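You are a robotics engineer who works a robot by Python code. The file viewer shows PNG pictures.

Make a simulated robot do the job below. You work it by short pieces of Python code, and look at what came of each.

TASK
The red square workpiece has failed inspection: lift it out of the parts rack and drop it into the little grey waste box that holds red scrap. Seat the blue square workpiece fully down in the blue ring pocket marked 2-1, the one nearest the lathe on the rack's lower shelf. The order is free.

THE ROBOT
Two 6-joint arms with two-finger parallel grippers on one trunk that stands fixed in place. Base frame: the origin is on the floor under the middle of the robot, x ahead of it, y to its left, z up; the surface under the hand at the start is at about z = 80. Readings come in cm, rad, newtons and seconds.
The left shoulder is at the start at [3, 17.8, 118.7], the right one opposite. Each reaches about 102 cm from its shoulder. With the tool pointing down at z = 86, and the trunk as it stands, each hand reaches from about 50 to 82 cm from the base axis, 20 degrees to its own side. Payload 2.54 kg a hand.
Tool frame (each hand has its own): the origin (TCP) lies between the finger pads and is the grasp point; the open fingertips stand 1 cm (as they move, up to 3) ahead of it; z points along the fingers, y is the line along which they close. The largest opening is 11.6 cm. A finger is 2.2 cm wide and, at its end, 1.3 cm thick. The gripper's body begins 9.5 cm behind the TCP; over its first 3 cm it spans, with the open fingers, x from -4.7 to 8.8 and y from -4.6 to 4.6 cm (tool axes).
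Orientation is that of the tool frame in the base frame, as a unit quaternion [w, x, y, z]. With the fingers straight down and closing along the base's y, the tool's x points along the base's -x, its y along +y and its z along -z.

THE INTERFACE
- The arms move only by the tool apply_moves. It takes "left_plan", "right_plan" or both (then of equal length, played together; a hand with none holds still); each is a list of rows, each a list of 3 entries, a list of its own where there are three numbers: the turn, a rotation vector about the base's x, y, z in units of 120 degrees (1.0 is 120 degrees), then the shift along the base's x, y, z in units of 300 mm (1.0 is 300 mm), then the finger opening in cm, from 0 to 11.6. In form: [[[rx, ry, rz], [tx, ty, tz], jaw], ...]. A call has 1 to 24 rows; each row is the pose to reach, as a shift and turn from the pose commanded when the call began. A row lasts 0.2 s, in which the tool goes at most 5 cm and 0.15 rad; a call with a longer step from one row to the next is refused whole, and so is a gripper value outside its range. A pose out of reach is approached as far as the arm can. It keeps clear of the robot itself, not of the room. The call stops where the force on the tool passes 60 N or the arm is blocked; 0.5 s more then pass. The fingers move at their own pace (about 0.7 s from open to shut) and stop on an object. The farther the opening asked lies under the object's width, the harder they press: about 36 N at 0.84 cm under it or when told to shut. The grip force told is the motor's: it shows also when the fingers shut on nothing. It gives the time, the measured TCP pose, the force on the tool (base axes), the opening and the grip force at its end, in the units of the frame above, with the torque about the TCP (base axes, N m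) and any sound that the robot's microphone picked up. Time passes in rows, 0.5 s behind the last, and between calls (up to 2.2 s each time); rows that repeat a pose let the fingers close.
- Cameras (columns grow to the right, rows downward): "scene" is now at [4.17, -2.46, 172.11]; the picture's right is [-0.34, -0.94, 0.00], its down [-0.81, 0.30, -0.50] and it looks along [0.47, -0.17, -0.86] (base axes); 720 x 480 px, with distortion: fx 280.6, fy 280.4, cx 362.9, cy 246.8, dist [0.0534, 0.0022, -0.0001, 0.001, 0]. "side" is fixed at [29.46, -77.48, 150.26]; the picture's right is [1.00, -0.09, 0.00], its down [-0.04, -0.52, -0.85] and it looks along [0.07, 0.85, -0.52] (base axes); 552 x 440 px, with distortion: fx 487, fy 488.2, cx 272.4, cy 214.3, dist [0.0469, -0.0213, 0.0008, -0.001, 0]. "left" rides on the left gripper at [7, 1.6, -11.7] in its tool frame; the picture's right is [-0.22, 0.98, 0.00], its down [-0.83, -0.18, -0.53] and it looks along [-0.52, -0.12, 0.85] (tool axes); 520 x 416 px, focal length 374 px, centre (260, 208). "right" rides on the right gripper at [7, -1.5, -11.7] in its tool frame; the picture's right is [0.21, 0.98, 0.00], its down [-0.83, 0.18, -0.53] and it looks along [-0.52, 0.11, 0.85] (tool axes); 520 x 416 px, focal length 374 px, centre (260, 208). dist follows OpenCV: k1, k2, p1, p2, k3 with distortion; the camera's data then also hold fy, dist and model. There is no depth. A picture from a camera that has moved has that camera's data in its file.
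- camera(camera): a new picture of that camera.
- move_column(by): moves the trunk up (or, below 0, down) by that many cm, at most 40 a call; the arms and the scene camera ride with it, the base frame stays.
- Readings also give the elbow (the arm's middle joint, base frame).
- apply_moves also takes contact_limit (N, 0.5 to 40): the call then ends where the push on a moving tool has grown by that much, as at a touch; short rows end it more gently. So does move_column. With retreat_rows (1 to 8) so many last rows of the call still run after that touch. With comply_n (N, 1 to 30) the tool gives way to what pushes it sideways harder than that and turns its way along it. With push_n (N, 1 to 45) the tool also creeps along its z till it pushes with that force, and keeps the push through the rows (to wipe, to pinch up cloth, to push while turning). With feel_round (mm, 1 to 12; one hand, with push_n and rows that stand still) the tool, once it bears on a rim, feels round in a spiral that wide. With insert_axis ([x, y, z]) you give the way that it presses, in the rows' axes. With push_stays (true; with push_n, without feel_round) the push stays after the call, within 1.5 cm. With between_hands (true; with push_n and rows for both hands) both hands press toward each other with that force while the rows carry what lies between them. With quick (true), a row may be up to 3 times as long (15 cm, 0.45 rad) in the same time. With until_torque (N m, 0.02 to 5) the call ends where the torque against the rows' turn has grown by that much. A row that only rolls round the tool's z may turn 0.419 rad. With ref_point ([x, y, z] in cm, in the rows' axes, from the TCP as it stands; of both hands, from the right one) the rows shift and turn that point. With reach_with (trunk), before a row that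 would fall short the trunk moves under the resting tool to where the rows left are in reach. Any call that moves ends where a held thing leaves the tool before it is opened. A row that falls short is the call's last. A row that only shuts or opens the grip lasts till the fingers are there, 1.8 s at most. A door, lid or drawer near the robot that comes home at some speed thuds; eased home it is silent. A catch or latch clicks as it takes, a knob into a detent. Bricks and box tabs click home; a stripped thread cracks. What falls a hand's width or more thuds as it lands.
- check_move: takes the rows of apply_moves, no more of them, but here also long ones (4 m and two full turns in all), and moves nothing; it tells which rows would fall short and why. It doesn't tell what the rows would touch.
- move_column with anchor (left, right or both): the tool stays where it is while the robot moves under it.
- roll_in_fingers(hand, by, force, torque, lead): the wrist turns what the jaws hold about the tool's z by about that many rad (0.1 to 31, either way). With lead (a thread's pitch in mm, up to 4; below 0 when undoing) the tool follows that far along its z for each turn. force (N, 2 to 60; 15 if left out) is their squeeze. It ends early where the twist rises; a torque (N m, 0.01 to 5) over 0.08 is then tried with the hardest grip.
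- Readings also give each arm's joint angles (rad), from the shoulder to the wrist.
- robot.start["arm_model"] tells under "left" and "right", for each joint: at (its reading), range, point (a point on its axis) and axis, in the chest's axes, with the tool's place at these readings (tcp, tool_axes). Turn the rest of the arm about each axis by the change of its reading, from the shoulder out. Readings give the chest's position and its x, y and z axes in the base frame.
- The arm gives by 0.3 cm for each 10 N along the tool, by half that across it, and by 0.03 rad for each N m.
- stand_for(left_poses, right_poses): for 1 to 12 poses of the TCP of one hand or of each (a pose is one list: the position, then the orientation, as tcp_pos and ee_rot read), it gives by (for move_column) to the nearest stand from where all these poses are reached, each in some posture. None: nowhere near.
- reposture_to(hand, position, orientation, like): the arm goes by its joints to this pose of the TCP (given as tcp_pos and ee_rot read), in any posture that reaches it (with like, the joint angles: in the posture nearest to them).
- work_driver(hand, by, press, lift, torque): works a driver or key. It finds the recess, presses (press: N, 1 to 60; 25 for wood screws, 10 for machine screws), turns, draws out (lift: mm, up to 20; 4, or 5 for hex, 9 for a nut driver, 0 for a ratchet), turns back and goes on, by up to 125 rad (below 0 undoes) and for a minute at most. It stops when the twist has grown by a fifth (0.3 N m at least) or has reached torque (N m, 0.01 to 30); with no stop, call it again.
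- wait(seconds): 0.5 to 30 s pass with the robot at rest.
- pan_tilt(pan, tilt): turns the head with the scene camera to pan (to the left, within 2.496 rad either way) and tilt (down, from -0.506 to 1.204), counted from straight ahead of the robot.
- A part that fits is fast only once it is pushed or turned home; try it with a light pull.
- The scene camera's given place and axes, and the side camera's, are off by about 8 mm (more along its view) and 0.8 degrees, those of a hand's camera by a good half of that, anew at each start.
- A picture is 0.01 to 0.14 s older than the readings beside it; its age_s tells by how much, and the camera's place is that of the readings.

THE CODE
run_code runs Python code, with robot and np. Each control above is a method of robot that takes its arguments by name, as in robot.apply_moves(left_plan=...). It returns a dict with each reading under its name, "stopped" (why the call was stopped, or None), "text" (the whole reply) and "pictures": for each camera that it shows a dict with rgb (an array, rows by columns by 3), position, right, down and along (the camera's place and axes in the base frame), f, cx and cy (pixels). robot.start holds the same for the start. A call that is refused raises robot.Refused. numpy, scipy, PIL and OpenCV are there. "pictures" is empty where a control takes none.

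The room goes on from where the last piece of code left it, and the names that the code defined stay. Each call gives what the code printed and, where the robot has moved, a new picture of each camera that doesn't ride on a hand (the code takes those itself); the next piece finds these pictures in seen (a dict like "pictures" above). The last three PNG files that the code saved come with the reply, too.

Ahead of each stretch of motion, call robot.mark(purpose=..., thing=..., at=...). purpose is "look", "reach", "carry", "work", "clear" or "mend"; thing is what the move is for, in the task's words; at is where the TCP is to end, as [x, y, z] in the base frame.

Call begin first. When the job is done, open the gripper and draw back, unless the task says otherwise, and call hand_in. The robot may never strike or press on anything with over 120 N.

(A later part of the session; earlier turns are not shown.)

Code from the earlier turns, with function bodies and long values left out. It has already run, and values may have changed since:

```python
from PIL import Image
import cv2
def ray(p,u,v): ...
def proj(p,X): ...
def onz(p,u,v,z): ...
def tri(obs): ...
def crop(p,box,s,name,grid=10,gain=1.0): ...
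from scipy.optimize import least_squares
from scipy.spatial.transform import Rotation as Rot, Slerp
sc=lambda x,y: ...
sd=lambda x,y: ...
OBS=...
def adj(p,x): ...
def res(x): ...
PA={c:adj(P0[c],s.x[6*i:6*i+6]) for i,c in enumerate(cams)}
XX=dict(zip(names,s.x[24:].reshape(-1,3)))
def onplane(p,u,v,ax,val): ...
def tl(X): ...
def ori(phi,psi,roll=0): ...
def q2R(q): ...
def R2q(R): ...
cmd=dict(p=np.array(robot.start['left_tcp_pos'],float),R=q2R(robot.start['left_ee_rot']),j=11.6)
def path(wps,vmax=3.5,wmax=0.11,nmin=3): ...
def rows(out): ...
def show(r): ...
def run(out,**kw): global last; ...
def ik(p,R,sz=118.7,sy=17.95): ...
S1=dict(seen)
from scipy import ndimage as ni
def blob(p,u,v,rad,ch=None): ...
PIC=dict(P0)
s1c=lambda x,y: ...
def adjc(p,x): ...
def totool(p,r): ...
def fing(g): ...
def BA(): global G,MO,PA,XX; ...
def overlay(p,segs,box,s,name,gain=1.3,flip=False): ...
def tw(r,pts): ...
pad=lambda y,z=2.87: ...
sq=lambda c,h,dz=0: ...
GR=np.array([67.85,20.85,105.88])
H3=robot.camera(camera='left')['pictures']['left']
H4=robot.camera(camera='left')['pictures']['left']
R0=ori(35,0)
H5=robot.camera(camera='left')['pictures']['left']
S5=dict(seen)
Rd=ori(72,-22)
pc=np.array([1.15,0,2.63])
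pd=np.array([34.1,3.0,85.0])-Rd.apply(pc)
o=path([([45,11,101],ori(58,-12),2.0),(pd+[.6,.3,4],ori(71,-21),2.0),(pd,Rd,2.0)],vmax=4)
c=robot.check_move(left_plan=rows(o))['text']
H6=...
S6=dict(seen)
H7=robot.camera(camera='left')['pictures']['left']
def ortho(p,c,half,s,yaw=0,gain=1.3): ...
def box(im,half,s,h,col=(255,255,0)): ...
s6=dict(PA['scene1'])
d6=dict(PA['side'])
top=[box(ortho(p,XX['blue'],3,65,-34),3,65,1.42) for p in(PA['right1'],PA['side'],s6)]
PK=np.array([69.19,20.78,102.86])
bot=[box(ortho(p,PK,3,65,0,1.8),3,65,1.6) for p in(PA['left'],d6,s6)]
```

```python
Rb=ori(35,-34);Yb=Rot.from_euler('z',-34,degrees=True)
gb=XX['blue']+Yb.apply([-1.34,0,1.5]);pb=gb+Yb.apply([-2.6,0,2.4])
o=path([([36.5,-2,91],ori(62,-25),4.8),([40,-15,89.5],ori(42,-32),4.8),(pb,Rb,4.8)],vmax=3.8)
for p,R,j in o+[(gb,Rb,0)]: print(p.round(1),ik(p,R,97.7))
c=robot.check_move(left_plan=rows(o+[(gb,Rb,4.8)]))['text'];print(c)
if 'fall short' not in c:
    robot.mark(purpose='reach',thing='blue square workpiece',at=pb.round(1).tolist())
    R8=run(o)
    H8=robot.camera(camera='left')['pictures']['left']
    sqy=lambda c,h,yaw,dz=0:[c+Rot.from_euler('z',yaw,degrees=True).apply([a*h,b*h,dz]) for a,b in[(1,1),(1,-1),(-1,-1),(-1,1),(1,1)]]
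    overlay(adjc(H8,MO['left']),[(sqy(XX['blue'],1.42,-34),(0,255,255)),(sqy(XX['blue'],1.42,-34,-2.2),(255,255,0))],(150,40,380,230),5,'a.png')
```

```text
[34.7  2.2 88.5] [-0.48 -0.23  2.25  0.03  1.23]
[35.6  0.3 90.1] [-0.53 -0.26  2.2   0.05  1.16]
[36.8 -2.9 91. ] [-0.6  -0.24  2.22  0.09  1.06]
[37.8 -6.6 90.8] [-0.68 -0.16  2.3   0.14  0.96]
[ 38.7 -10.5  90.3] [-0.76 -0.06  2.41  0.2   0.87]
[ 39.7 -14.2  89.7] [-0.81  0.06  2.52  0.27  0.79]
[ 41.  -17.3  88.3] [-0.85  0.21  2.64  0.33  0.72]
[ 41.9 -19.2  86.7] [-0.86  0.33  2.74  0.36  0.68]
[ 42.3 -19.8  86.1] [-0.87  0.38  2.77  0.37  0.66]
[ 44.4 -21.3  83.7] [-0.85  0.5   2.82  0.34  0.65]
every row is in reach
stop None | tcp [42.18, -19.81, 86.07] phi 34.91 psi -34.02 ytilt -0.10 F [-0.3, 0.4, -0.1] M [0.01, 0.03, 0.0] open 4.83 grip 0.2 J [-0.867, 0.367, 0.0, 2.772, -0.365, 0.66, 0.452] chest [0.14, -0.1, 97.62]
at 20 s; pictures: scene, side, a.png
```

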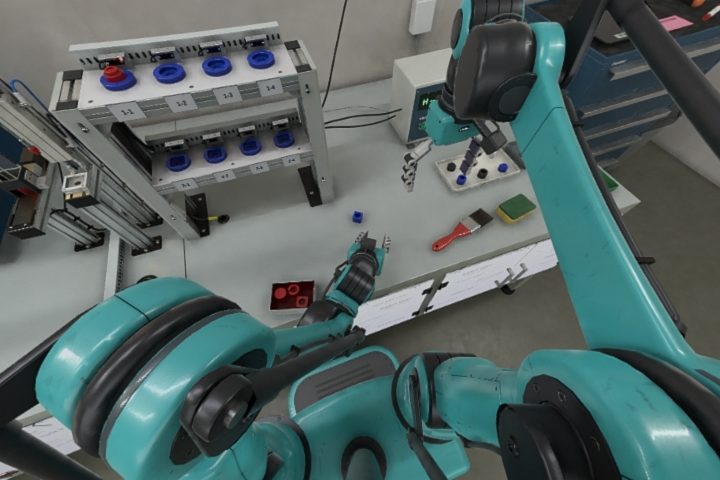

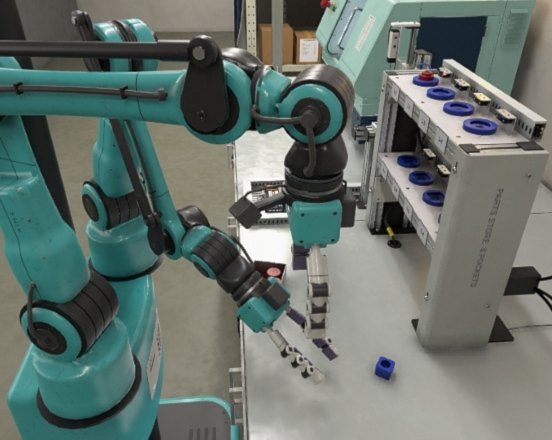

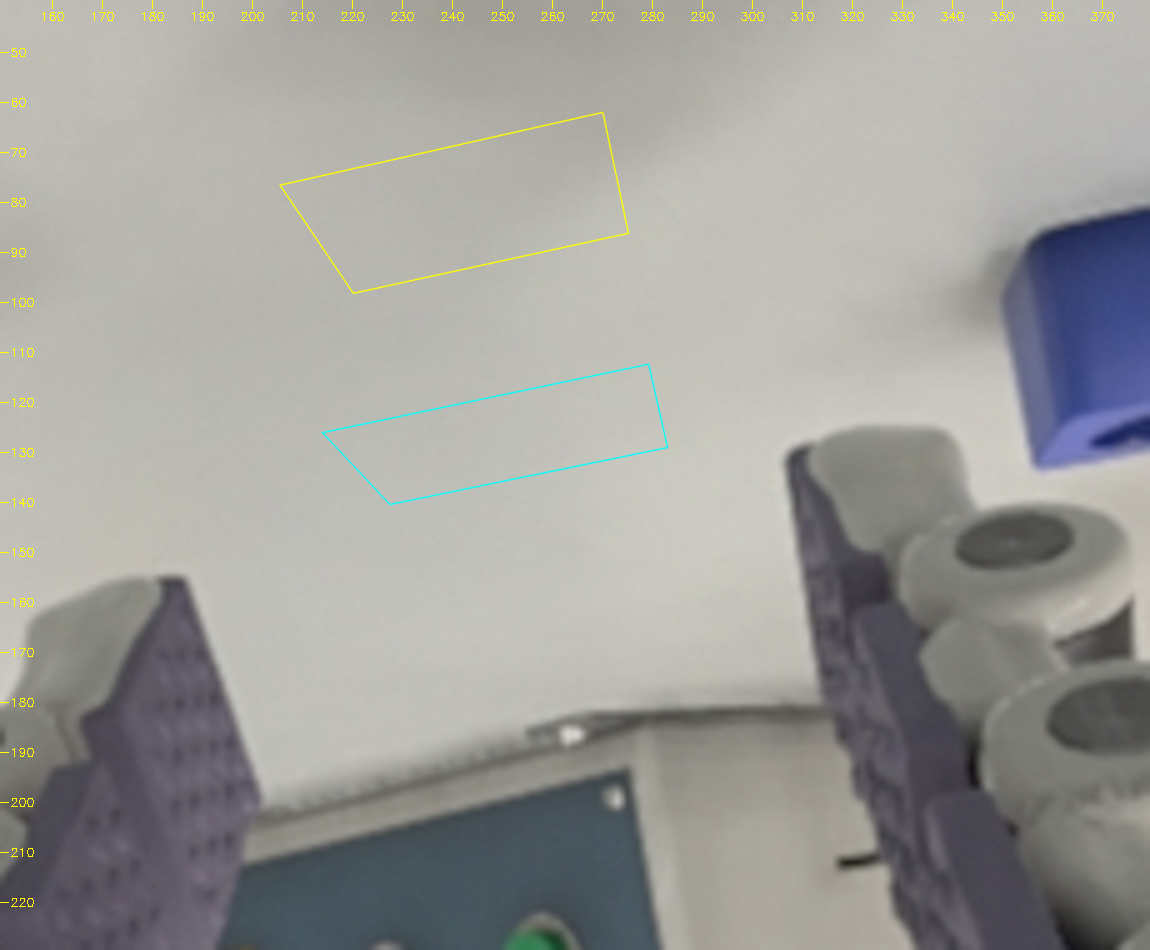

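```python
print(R8['text'])
S8=dict(seen)
HR8=robot.camera(camera='right')['pictures']['right'];H8b=robot.camera(camera='left')['pictures']['left']
r8=adjc(HR8,MO['right']);s8=adjc(S8['scene'],MO['scene']);d8=dict(PA['side']);d8['rgb']=S8['side']['rgb'];h8=adjc(H8b,MO['left'])
b0=onz(d8,385.5,363.5,82.19);print(b0,[proj(p,b0).round(1) for p in(r8,s8,h8)])
ims=[]
for p,h in((r8,25),(d8,25),(s8,25),(h8,50)):
    u,v=proj(p,b0)[0].round().astype(int);ims.append(crop(p,(u-h,v-h,u+h,v+h),300//h,None,gain=1.3))
Image.fromarray(np.vstack([np.hstack(ims[:2]),np.hstack(ims[2:])])).save('a.png')
crop(H8b,(0,0,520,416),2,'b.png',grid=20,gain=1.2);
```

```text
time_s: 20.1
left_tcp_pos: [42.18, -19.81, 86.07]
left_ee_rot: [0.442, 0.259, 0.848, -0.136]
left_wrist_force: [-0.3, 0.4, -0.1]
left_moment: [0.01, 0.03, 0.0]
left_opening: 4.83
left_grasp_force: 0.2
left_joint angles: [-0.867, 0.367, 0.0, 2.772, -0.365, 0.66, 0.452]
left_elbow: [11.63, 8.1, 130.84]
right_tcp_pos: [37.87, -30.85, 109.86]
right_ee_rot: [-0.001, 0.0, 1.0, 0.0]
right_wrist_force: [0.3, -0.1, 0.4]
right_moment: [-0.02, 0.03, 0.03]
right_opening: 11.59
right_grasp_force: 0.0
right_joint angles: [0.356, -0.155, 0.0, 1.506, 0.0, 1.571, -0.356]
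right_elbow: [-1.93, -15.64, 132.57]
left joints allow a turn about the tool's z of: [3.491, -2.443]
trunk travel left (down, up): [-2.4, 51.6]
chest position: [0.14, -0.1, 97.62]
chest axes: [[1.0, 0.0, -0.0017], [0.0, 1.0, 0.001], [0.0017, -0.001, 1.0]]
head pan, tilt: [-0.349, 1.04]
[ 54.94401152 -19.3025081   82.19      ] [array([[315.6, 218.5]]), array([[356.2, 213.3]]), array([[386.5, 128.4]])]
at 20 s; pictures: a.png, b.png
```

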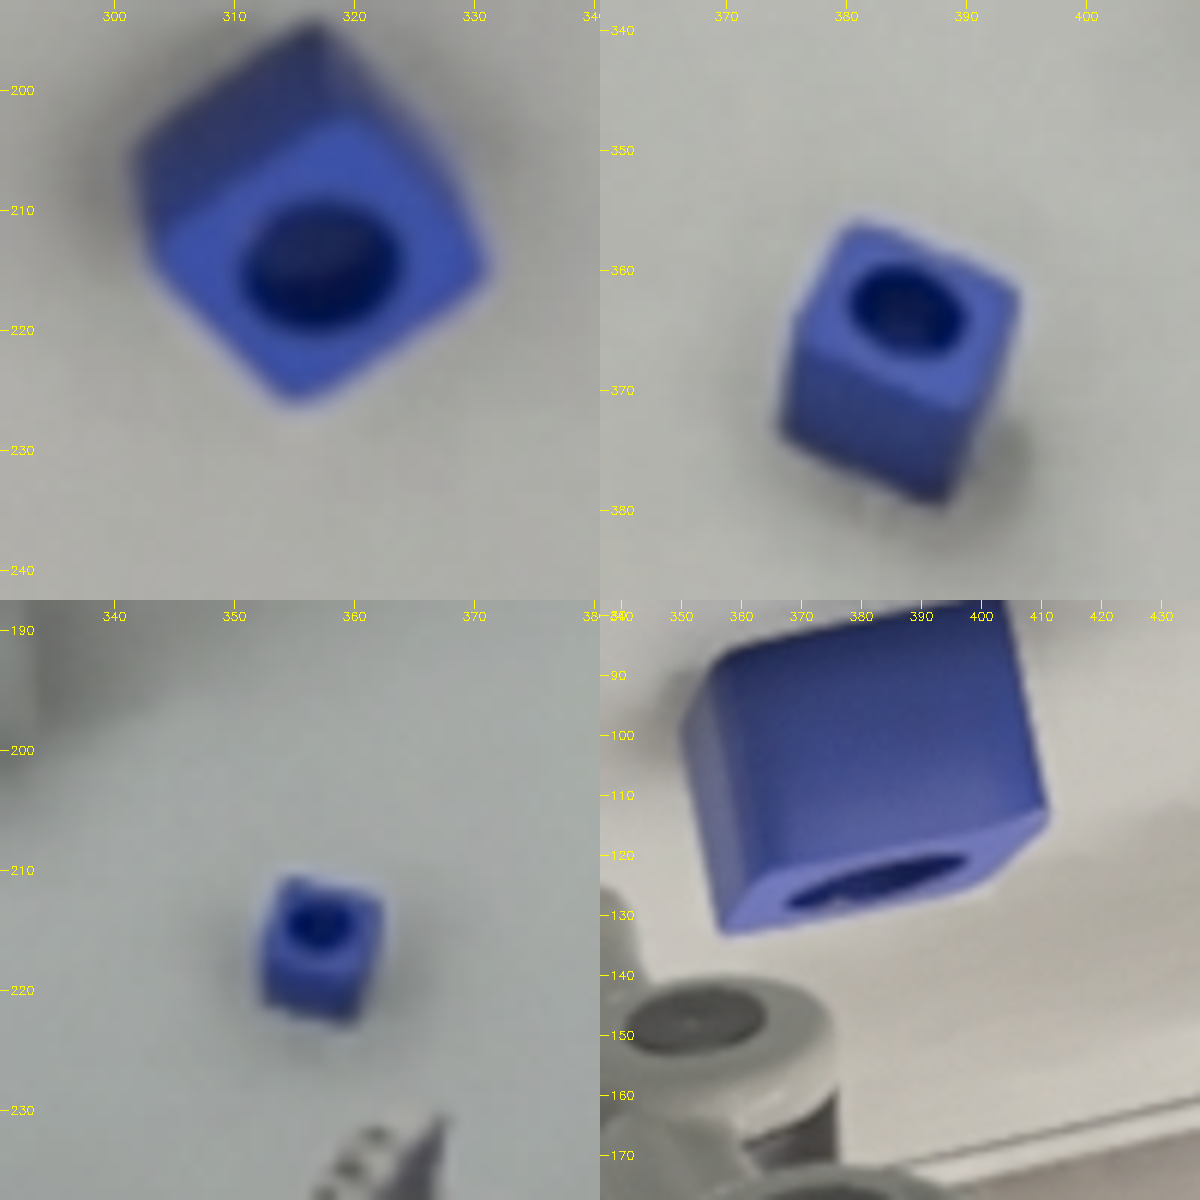

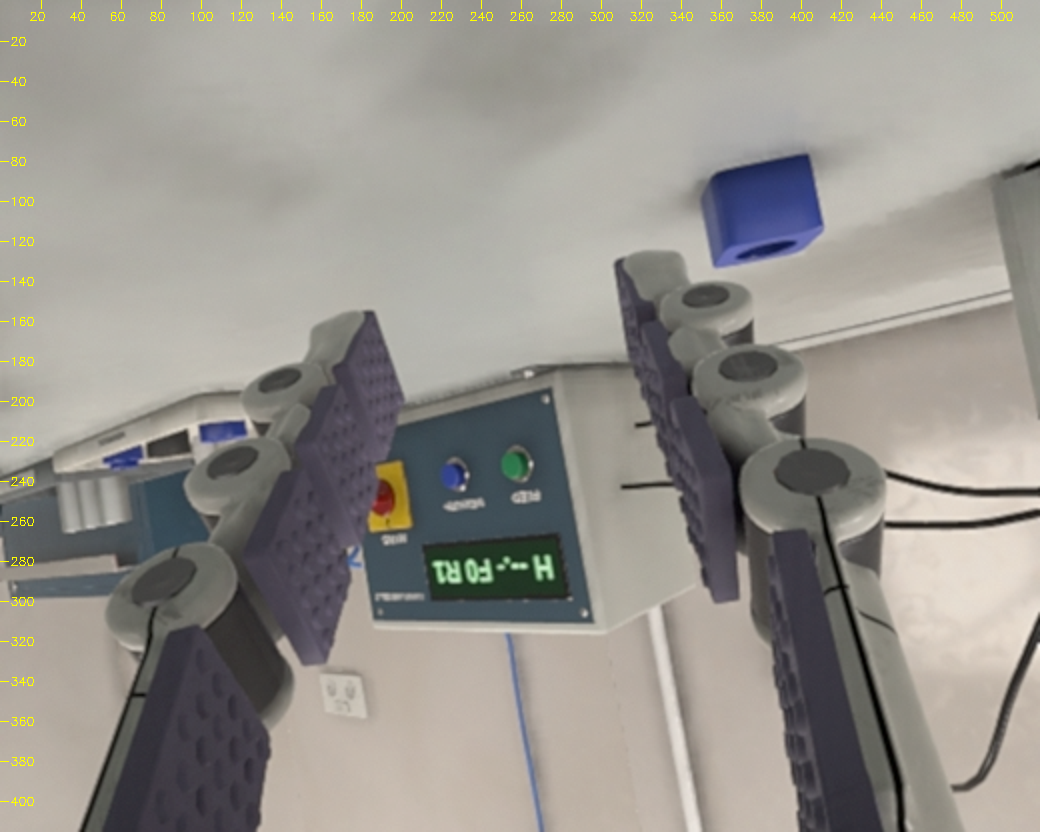

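```python
PIC.update(left3=H3,left5=H5,left6=H6,left7=H7,left8=H8b,right8=HR8,scene8=S8['scene'])
OBS['blue2']=dict(right8=(317.4,214.6),side=(385.1,363.5),scene8=(357.1,214.4),left8=(382.5,124.3))
OBS['red']['left3']=(247.8,171.1);OBS['ra']['left3']=(188.8,143.3);OBS['rb']['left3']=(293.2,121.5);OBS['rb']['left5']=(289,114)
OBS['s1']['left5']=(324.2,64);OBS['l21a']['left5']=(279,57.5);OBS['l21b']['left5']=(184.3,78.5)
OBS['b1']['left7']=(434.5,146.5);OBS['b2']['left7']=(215.5,202.5);OBS['b3']['left7']=(138.5,82.5)
OBS['blue']['left6']=(91,330.3)
for n in('t1','t2','t3','s2','s3','plr','pur'):OBS[n]['scene8']=OBS[n]['scene1']
# did the scene picture shift?
g1=S1['scene']['rgb'].mean(2)[20:150,50:330].astype(np.float32);g8=S8['scene']['rgb'].mean(2)[20:150,50:330].astype(np.float32)
sh=cv2.phaseCorrelate(g1,g8)[0];print(sh)
for n in('t1','t2','t3','s2','s3','plr','pur'):OBS[n]['scene8']=tuple(np.array(OBS[n]['scene1'])+sh)
MO_old=dict(MO);XX_old=dict(XX)
BA()
d8=dict(PA['side']);d8['rgb']=S8['side']['rgb']
top=[box(ortho(p,XX['blue2'],3,65,-34),3,65,1.42) for p in(PA['right8'],d8,PA['scene8'])]
b=overlay(PA['left8'],[(sqy(XX['blue2'],1.42,-34),(0,255,255)),(sqy(XX['blue2'],1.42,-34,-2.2),(255,255,0))],(320,65,450,145),9,None)
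Image.fromarray(np.vstack([np.hstack(top),b])).save('a.png')
```

```text
(-0.42863567428651095, 0.6260814190162165)
38.811396196912895 [[ 0.143 -0.524 -0.469  0.005  0.002  0.002]
 [ 0.176 -0.051 -0.805 -0.004 -0.001 -0.001]
 [ 0.218  0.081  0.693 -0.001  0.008 -0.001]
 [ 0.264 -0.209  0.101 -0.001  0.004  0.002]] [0.9  2.86 2.63 1.16 1.27 2.43 1.1  5.78 2.38]
{'scene': [0.01, -0.01, -0.0], 'right': [-0.01, 0.09, -0.01], 'left': [0.01, 0.17, -0.01], 'side': [0.0, -0.0, 0.0], 'left1': [0.08, -0.0, 0.06], 'right1': [-0.05, -0.01, -0.01], 'scene1': [-0.02, 0.01, -0.02], 'left2': [-0.05, -0.06, -0.05], 'left3': [0.01, 0.01, 0.02], 'left5': [-0.01, -0.0, -0.06], 'left6': [0.01, -0.01, 0.02], 'left7': [-0.04, -0.08, -0.01], 'left8': [0.02, 0.03, 0.02], 'right8': [0.05, -0.04, 0.01], 'scene8': [0.02, -0.0, 0.03]}
red [ 69.26  20.86 104.43] [0.2, 0.1, 0.2, 0.2, 0.1, 0.1, 0.2]
s1 [ 65.31  25.06 101.94] [0.1, 0.2, 0.2, 0.4, 0.2, 0.2]
s2 [ 65.31   9.   101.94] [0.0, 0.2, 0.1, 0.1, 0.0, 0.1, 0.1]
s3 [ 65.35  -7.6  101.9 ] [0.2, 0.2, 0.2, 0.3]
t3 [ 65.35  -7.64 120.37] [0.1, 0.3, 0.3, 0.3, 0.2]
t2 [ 65.32   8.9  120.42] [0.4, 0.1, 0.2, 0.1]
blue [ 45.58 -21.98  81.97] [0.1, 0.5, 0.4, 0.3, 0.1]
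b1 [40.08  9.33 83.62] [0.2, 0.4, 0.2, 0.1]
b2 [37.08 -1.   83.55] [0.6, 0.4, 0.3, 0.1]
b3 [30.11  0.98 83.57] [0.2, 0.1, 0.0]
b4 [32.98 11.4  83.52] [0.3, 0.3, 0.2]
pul [ 63.61  28.46 116.89] [0.7, 0.7, 0.7, 0.3, 0.8]
pur [ 63.57 -12.18 116.91] [0.1, 0.2, 0.1, 0.1]
pll [63.43 28.44 91.08] [0.6, 0.6, 0.1, 0.6]
plr [ 63.53 -12.08  90.91] [0.4, 0.4, 0.1, 0.3, 0.1, 0.4]
l21a [ 63.8   22.88 101.77] [0.1, 0.1, 0.4, 0.4]
l21b [ 63.57  18.39 101.88] [1.2, 0.1, 0.8, 0.2, 0.3]
t1 [ 65.29  24.97 120.47] [0.0, 0.0, 0.1]
l22a [ 63.81  13.96 101.76] [0.3, 0.6, 1.2, 0.7]
l11a [ 63.82  22.9  117.21] [0.3, 0.1, 0.8]
l11b [ 63.94  18.35 117.28] [0.4, 0.3, 1.0]
led [ 72.97  19.07 104.21] [0.4, 0.2, 0.1, 0.2, 0.3, 0.4]
ra [ 69.31  18.71 102.86] [0.2, 0.2, 0.2]
rb [ 69.14  22.97 102.9 ] [0.2, 0.2, 0.1, 0.4]
blue2 [ 54.57 -19.3   82.01] [0.5, 1.7, 0.4, 0.1]
at 20 s; pictures: a.png
```

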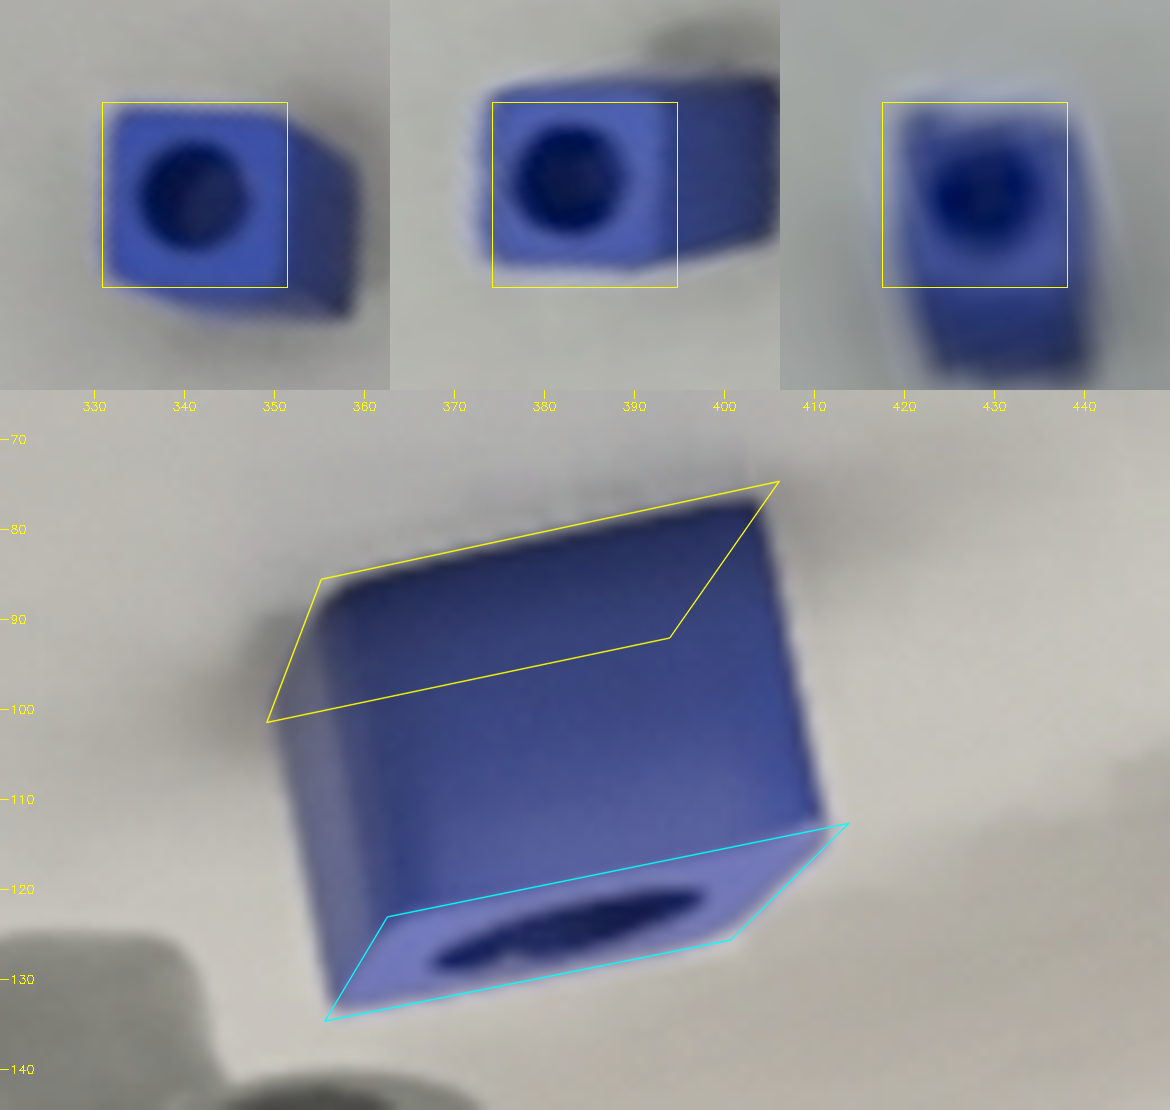

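```python
print([p['age_s'] for p in(HR8,S8['side'],S8['scene'],H8b)])
gb=XX['blue2']+[.2,.05,0]+Yb.apply([-1.4,0,1.5]);pb=gb+Yb.apply([-2.6,0,2.2])
robot.mark(purpose='reach',thing='blue square workpiece',at=pb.round(1).tolist())
R9=run(path([(pb,Rb,4.8)],vmax=2.8))
H9=robot.camera(camera='left')['pictures']['left'];HR9=robot.camera(camera='right')['pictures']['right']
d9=dict(PA['side']);d9['rgb']=robot.camera(camera='side')['pictures']['side']['rgb']
h9=adjc(H9,MO['left']);r9=adjc(HR9,MO['right'])
top=[box(ortho(p,XX['blue2'],3,65,-34),3,65,1.42) for p in(r9,d9,h9)]
b=overlay(h9,[(sqy(XX['blue2'],1.42,-34),(0,255,255)),(sqy(XX['blue2'],1.42,-34,-2.2),(255,255,0))],(150,40,384,210),5,None)
Image.fromarray(np.vstack([np.hstack(top),b])).save('a.png')
```

```text
[0.051, 0.026, 0.05, 0.054]
stop None | tcp [51.34, -16.97, 85.5] phi 35.12 psi -34.15 ytilt -0.11 F [-0.3, -0.4, 0.3] M [0.01, -0.05, 0.02] open 4.83 grip 0.0 J [-0.639, 0.454, 0.0, 2.705, -0.058, 0.613, 0.072] chest [0.17, -0.1, 97.62]
at 22 s; pictures: scene, side, a.png
```

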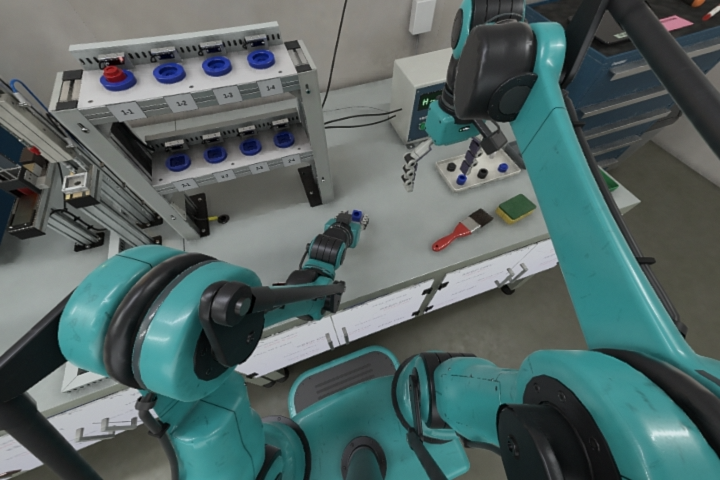

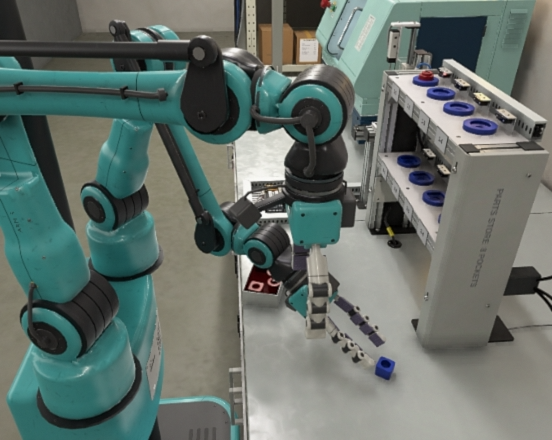

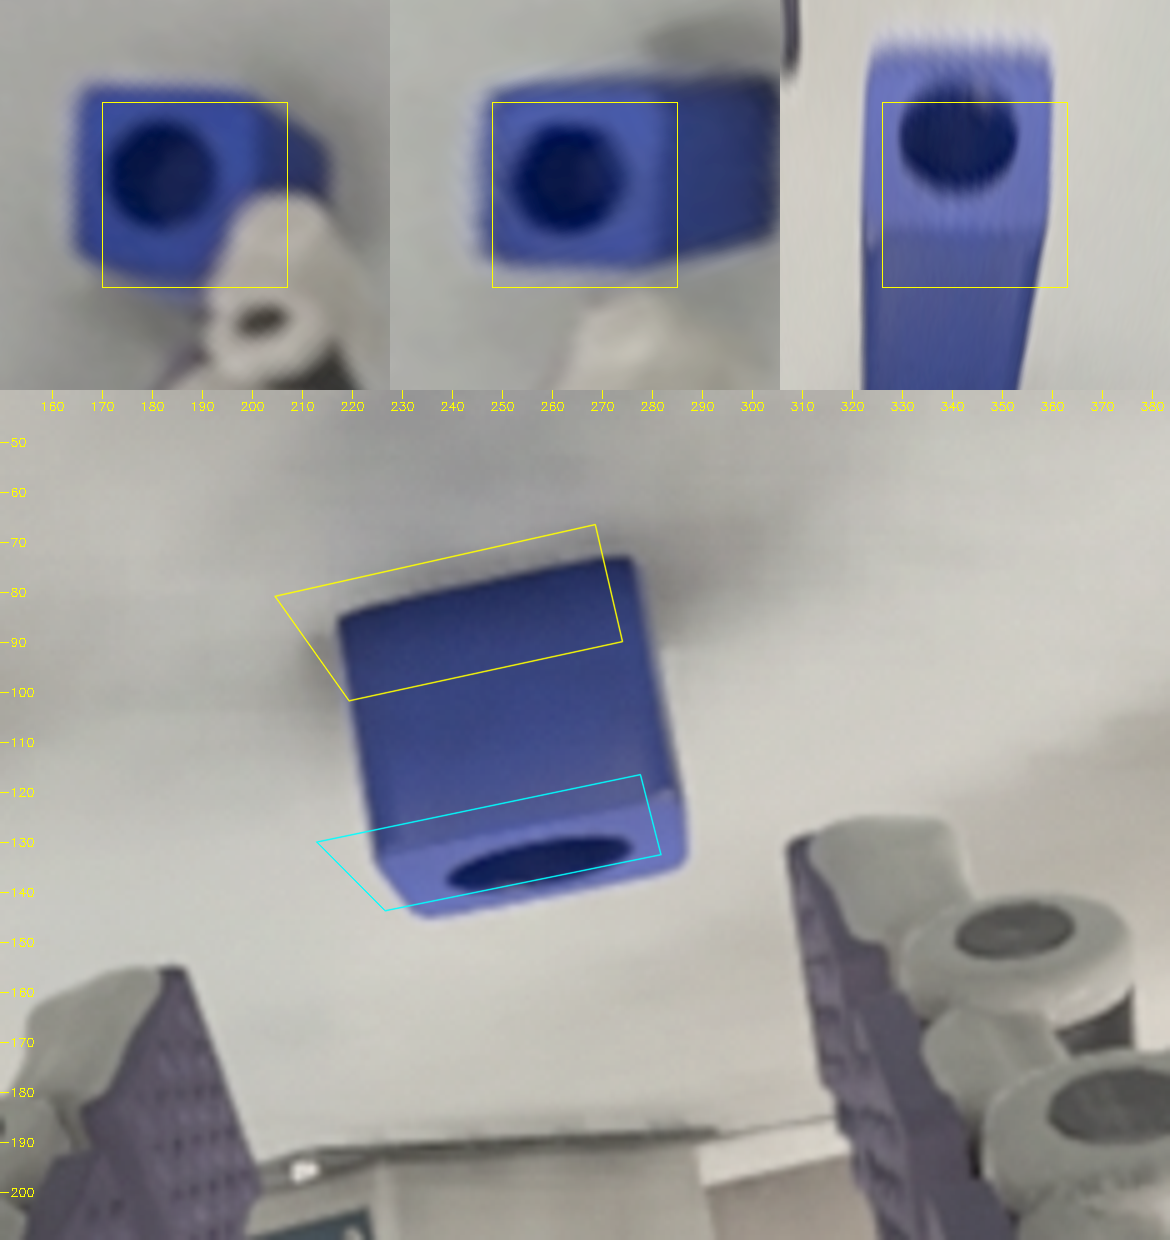

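```python
B,e=tri([(h9,257.5,134.2),(h9,257.5,134.2),(d9,385.1,363.5)]);print(B,e,H9['position'],tw(R9,[7,1.56,-11.7]),cmd['p'])
off=np.array(R9['left_tcp_pos'])-cmd['p'];print(off)
gb=B+Yb.apply([-1.5,0,1.40])-off*.8;print(gb)
robot.mark(purpose='reach',thing='blue square workpiece',at=gb.round(1).tolist())
R10=run(path([(gb,Rb,4.8)],vmax=1.5))
H10=robot.camera(camera='left')['pictures']['left']
h10=adjc(H10,MO['left'])
Image.fromarray(np.vstack([overlay(h10,[(sqy(B,1.42,-34),(0,255,255))],(150,85,380,215),5,None),crop(H3,(150,85,380,215),5,None,gain=1.3)])).save('a.png')
```

```text
[ 54.94 -19.21  82.12] [0.05, 0.05, 0.11] [40.75 -8.01 86.53] [40.96376292 -8.04518654 86.50250124] [ 51.45556482 -17.0110794   85.70750845]
[-0.11556482  0.0410794  -0.20750845]
[ 53.78889549 -18.40407416  83.68600676]
stop None | tcp [53.54, -18.31, 83.54] phi 35.02 psi -34.13 ytilt -0.08 F [-0.2, -0.1, -0.5] M [0.01, -0.02, 0.01] open 4.83 grip 0.1 J [-0.632, 0.557, 0.0, 2.724, -0.051, 0.611, 0.063] chest [0.18, -0.11, 97.62]
at 23 s; pictures: scene, side, a.png
```

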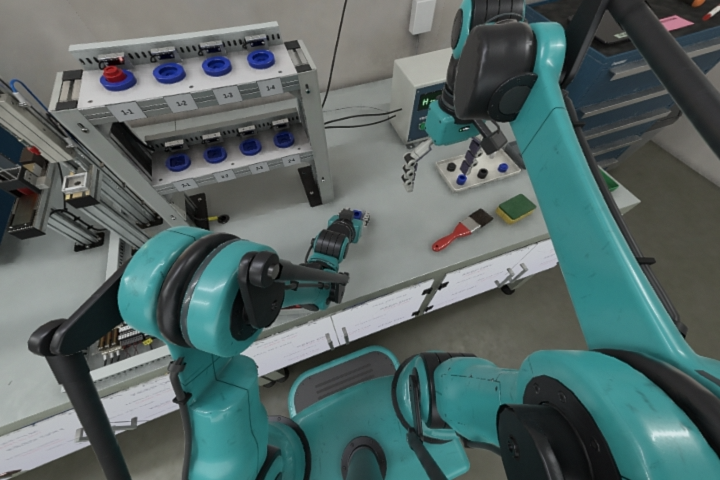

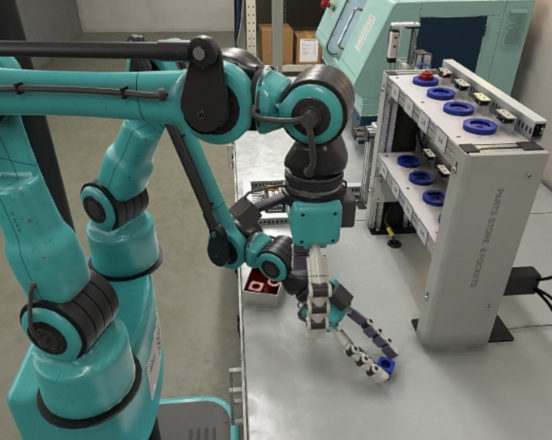

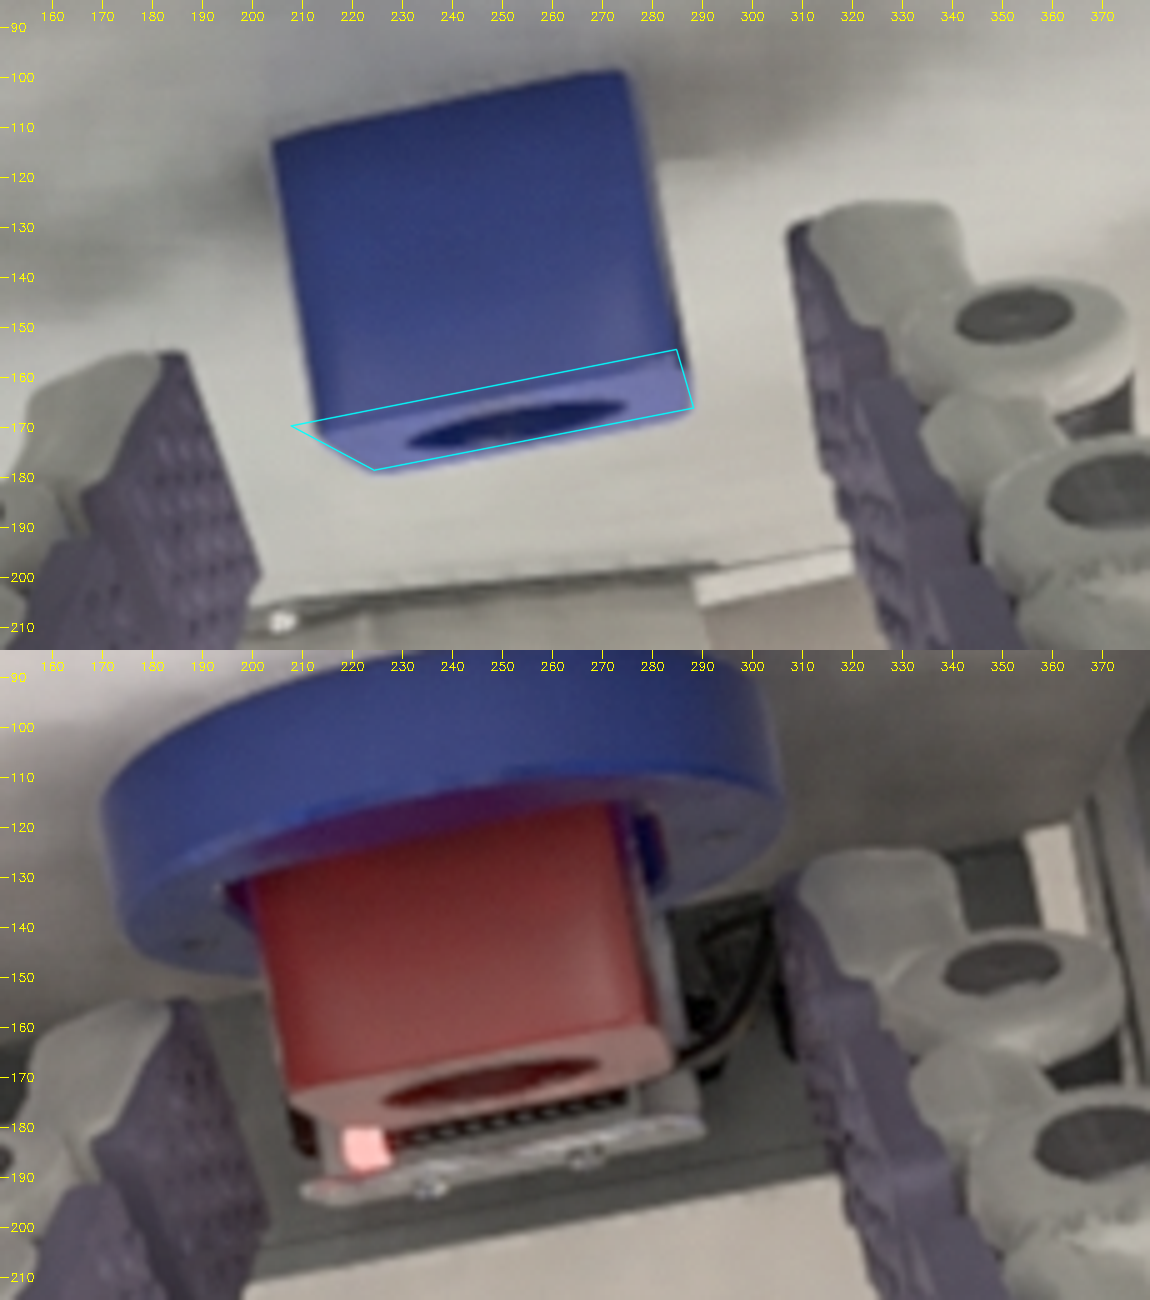

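```python
R11=run([(cmd['p'],cmd['R'],2.0)])
H11=robot.camera(camera='left')['pictures']['left']
if 2.6<R11['left_opening']<3.0 and R11['left_grasp_force']>20:
    pf=np.array([62.5,20.75,108.0])
    o=path([(gb+[-.2,.8,4],Rb,2.0),([54,2,100],ori(35,-15),2.0),([57.5,18.5,107.5],ori(35,-2),2.0),(pf,R0,2.0)],vmax=3.8)
    for p,R,j in o: print(p.round(1),ik(p,R,97.7))
    c=robot.check_move(left_plan=rows(o))['text'];print(c)
    if 'fall short' not in c:
        robot.mark(purpose='carry',thing='blue square workpiece',at=pf.tolist())
        R12=run(o)
        H12=robot.camera(camera='left')['pictures']['left']
        Image.fromarray(np.vstack([crop(H12,(150,60,380,200),5,None,gain=1.3),crop(H5,(150,85,380,200),5,None,gain=1.3)])).save('a.png')
```

```text
stop None | tcp [53.56, -18.32, 83.58] phi 34.82 psi -34.18 ytilt 0.15 F [0.1, 0.6, 0.3] M [0.0, 0.0, 0.02] open 2.82 grip 35.7 J [-0.632, 0.559, 0.0, 2.728, -0.054, 0.606, 0.065] chest [0.18, -0.11, 97.62]
[ 53.7 -18.3  84.6] [-0.63  0.54  2.69  0.06  0.61]
[ 53.6 -17.8  87. ] [-0.63  0.46  2.62  0.05  0.61]
[ 53.6 -16.4  89.7] [-0.6   0.37  2.54  0.03  0.61]
[ 53.6 -13.9  92. ] [-0.57  0.27  2.48  0.04  0.61]
[ 53.7 -10.7  94. ] [-0.53  0.18  2.41  0.06  0.61]
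[53.7 -7.  95.9] [-0.48  0.09  2.35  0.08  0.61]
[53.8 -3.2 97.6] [-0.42  0.01  2.29  0.1   0.61]
[53.9  0.5 99.3] [-0.36 -0.06  2.22  0.1   0.61]
[ 54.1   3.9 101. ] [-0.29 -0.13  2.15  0.08  0.61]
[ 54.5   7.6 102.8] [-0.21 -0.18  2.07  0.04  0.61]
[ 55.1  11.3 104.6] [-0.12 -0.21  2.   -0.01  0.61]
[ 55.9  14.8 106.2] [-0.04 -0.21  1.95 -0.06  0.61]
[ 57.   17.6 107.2] [ 0.02 -0.19  1.92 -0.09  0.61]
[ 59.   19.6 107.8] [ 0.06 -0.14  1.91 -0.11  0.61]
[ 61.5  20.5 108. ] [ 0.07 -0.06  1.91 -0.1   0.61]
[ 62.5  20.8 108. ] [ 0.07 -0.03  1.91 -0.1   0.61]
every row is in reach
stop None | tcp [62.27, 20.77, 107.93] phi 34.97 psi -0.31 ytilt -0.10 F [0.5, -0.3, -0.3] M [0.04, -0.02, -0.03] open 2.82 grip 35.2 J [0.079, -0.049, 0.0, 1.908, 0.122, 0.614, -0.145] chest [0.18, -0.07, 97.56]
at 28 s; pictures: scene, side, a.png
```

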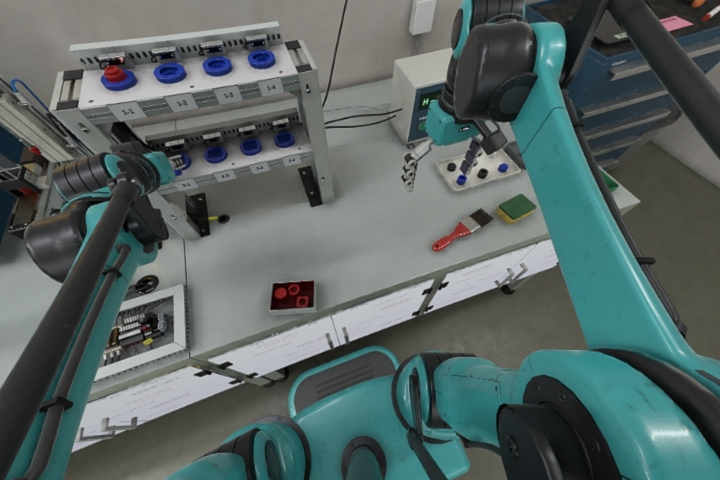

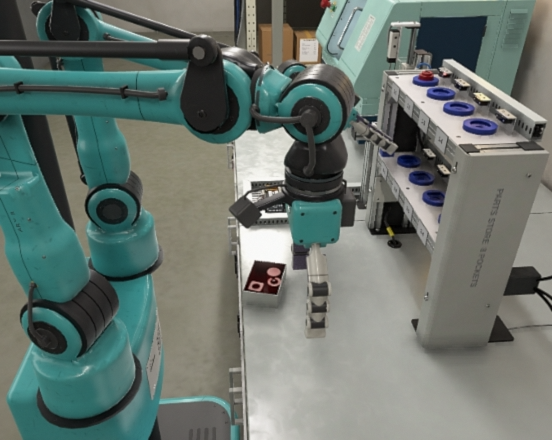

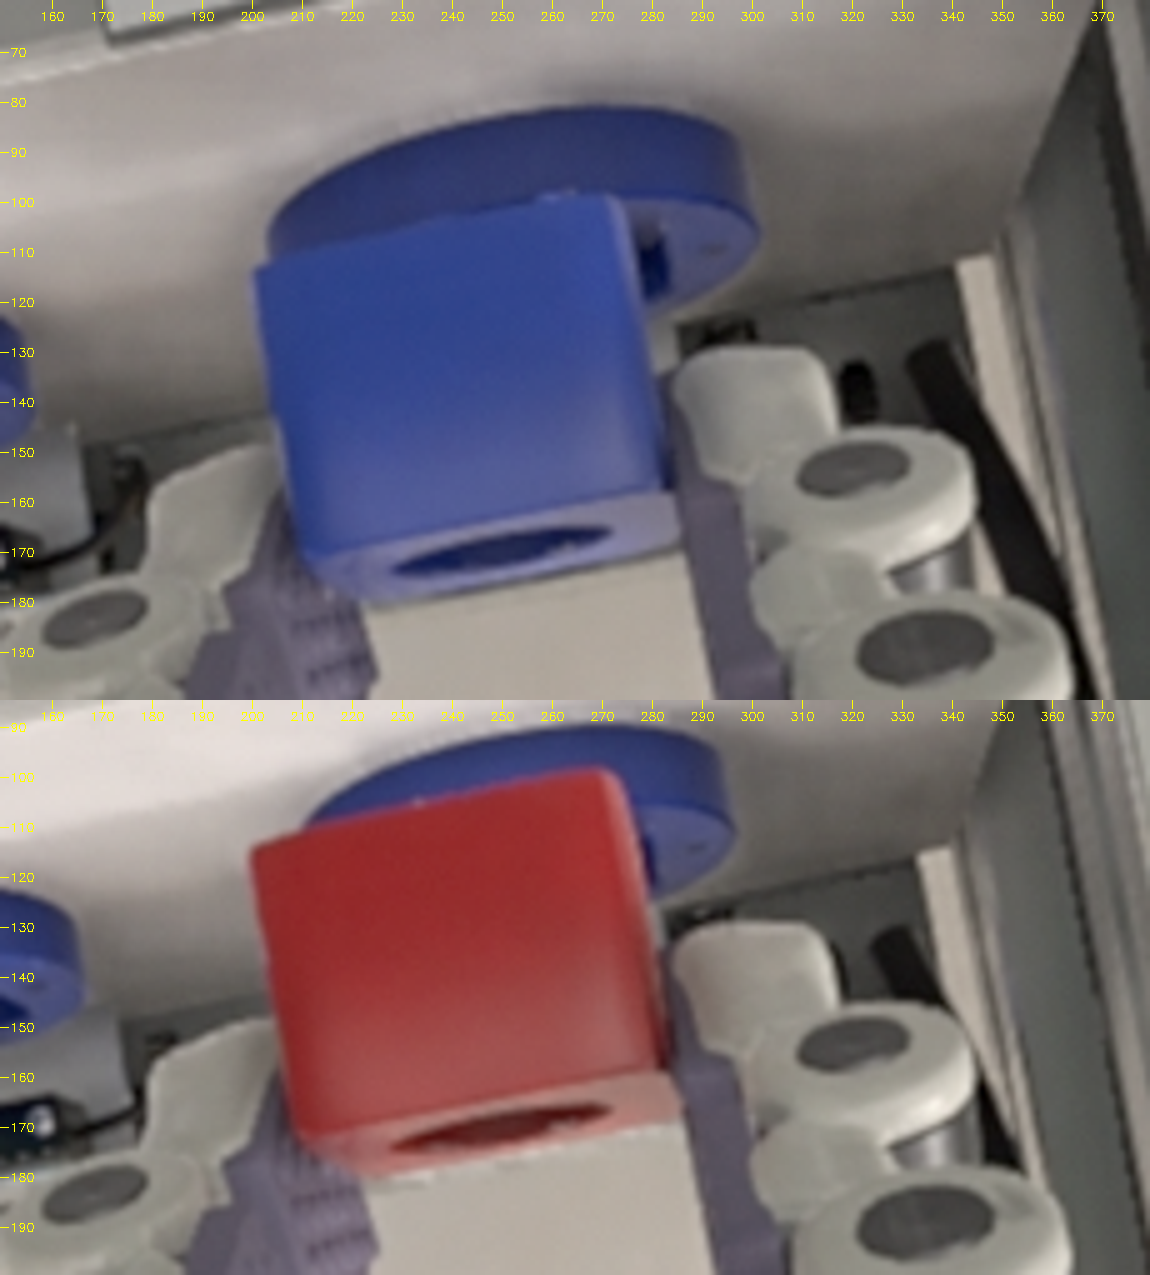

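```python
S12=dict(seen)
hv=np.array([67.82,20.80,107.0])
robot.mark(purpose='carry',thing='blue square workpiece',at=hv.tolist())
R13=run(path([(hv,ori(35,0.2),2.0)],vmax=2))
H13=robot.camera(camera='left')['pictures']['left'];print(H13['position'],H4['position'])
# ring outline fit in both pictures
def ringfit(p,c0):
    im=np.asarray(p['rgb']).astype(float);g=im[...,0]
    th=np.radians(np.linspace(105,255,40));pts=[]
    def circ(c,r,z,th): return np.stack([c[0]+r*np.cos(th),c[1]+r*np.sin(th),z+0*th],1)
    uv=proj(p,circ(c0,2.6,101.95,th));t=np.gradient(uv,axis=0);n=np.stack([t[:,1],-t[:,0]],1);n/=np.linalg.norm(n,axis=1)[:,None]
    def edge(a,b):
        s=np.arange(-7,7.01,.1);v=ni.map_coordinates(g,[a[1]+s*b[1],a[0]+s*b[0]],order=3)
        return a+b*s[np.argmax(abs(ni.gaussian_filter1d(v,7,order=1)))]
    E=[edge(a,b) for a,b in zip(uv,n)]
    d=np.array(c0[:2])-p['position'][:2];a0=np.arctan2(d[1],d[0]);da=np.pi-np.arccos(2.6/np.linalg.norm(d));E2=[]
    for sg in(1,-1):
        for z in np.linspace(102.1,102.6,6): E2.append(edge(proj(p,circ(c0,2.6,z,np.array([a0+sg*da])))[0],np.array([.98,-.2])))
    return E,E2
def solve(p,E,E2,r=None):
    def f(x):
        rr=r if r else x[3];o=[np.linalg.norm(onz(p,*e,x[2])[:2]-x[:2])-rr for e in E];o=[.5*k for k in o]
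        for e in E2:
            a,d=ray(p,*e);d=d[:2]/np.linalg.norm(d[:2]);w=x[:2]-a[:2];o.append(abs(d[0]*w[1]-d[1]*w[0])-rr)
        o.append(0 if r else x[0]-69.24);return o
    s=least_squares(f,[69.24,20.85,101.95,2.6],loss='soft_l1',f_scale=.02);return s.x.round(3),np.std(s.fun).round(3)
h4=adjc(H4,MO['left']);h13=adjc(H13,MO['left']);h3=adjc(H3,MO['left'])
x4=solve(h4,*ringfit(h4,[69.24,20.85]));print(x4)
for p in(h3,h13):print(solve(p,*ringfit(p,[69.24,20.85]),x4[0][3]))
print('red free',onplane(h3,247.8,171.1,0,69.24),'red held',onplane(h4,250,170.2,0,69.24),'blue',onplane(h13,250.3,170,0,69.24))
Image.fromarray(np.vstack([crop(H13,(150,45,380,190),5,None,gain=1.5),crop(H4,(150,75,380,190),5,None,gain=1.5)])).save('a.png')
Image.fromarray(np.hstack([crop(S5['side'],(360,125,400,165),14,None,gain=1.3),crop(S12['side'],(371,127,411,167),14,None,gain=1.3)])).save('b.png')
```

```text
stop None | tcp [67.6, 20.95, 106.91] phi 35.13 psi 0.36 ytilt -0.06 F [-0.4, 0.2, -0.2] M [0.02, 0.01, 0.0] open 2.82 grip 35.5 J [0.07, 0.112, 0.0, 1.936, 0.094, 0.613, -0.113] chest [0.21, -0.07, 97.56]
[ 54.01  22.36 107.62] [ 54.05  22.5  106.64]
(array([ 69.24 ,  20.855, 101.933,   2.599]), np.float64(0.005))
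(array([ 69.249,  20.853, 101.921,   2.6  ]), np.float64(0.006))
(array([ 69.249,  20.689, 101.852,   2.6  ]), np.float64(0.009))
red free [ 69.24  20.86 104.41] red held [ 69.24  20.98 104.42] blue [ 69.24  20.85 105.32]
at 30 s; pictures: scene, side, a.png, b.png
```

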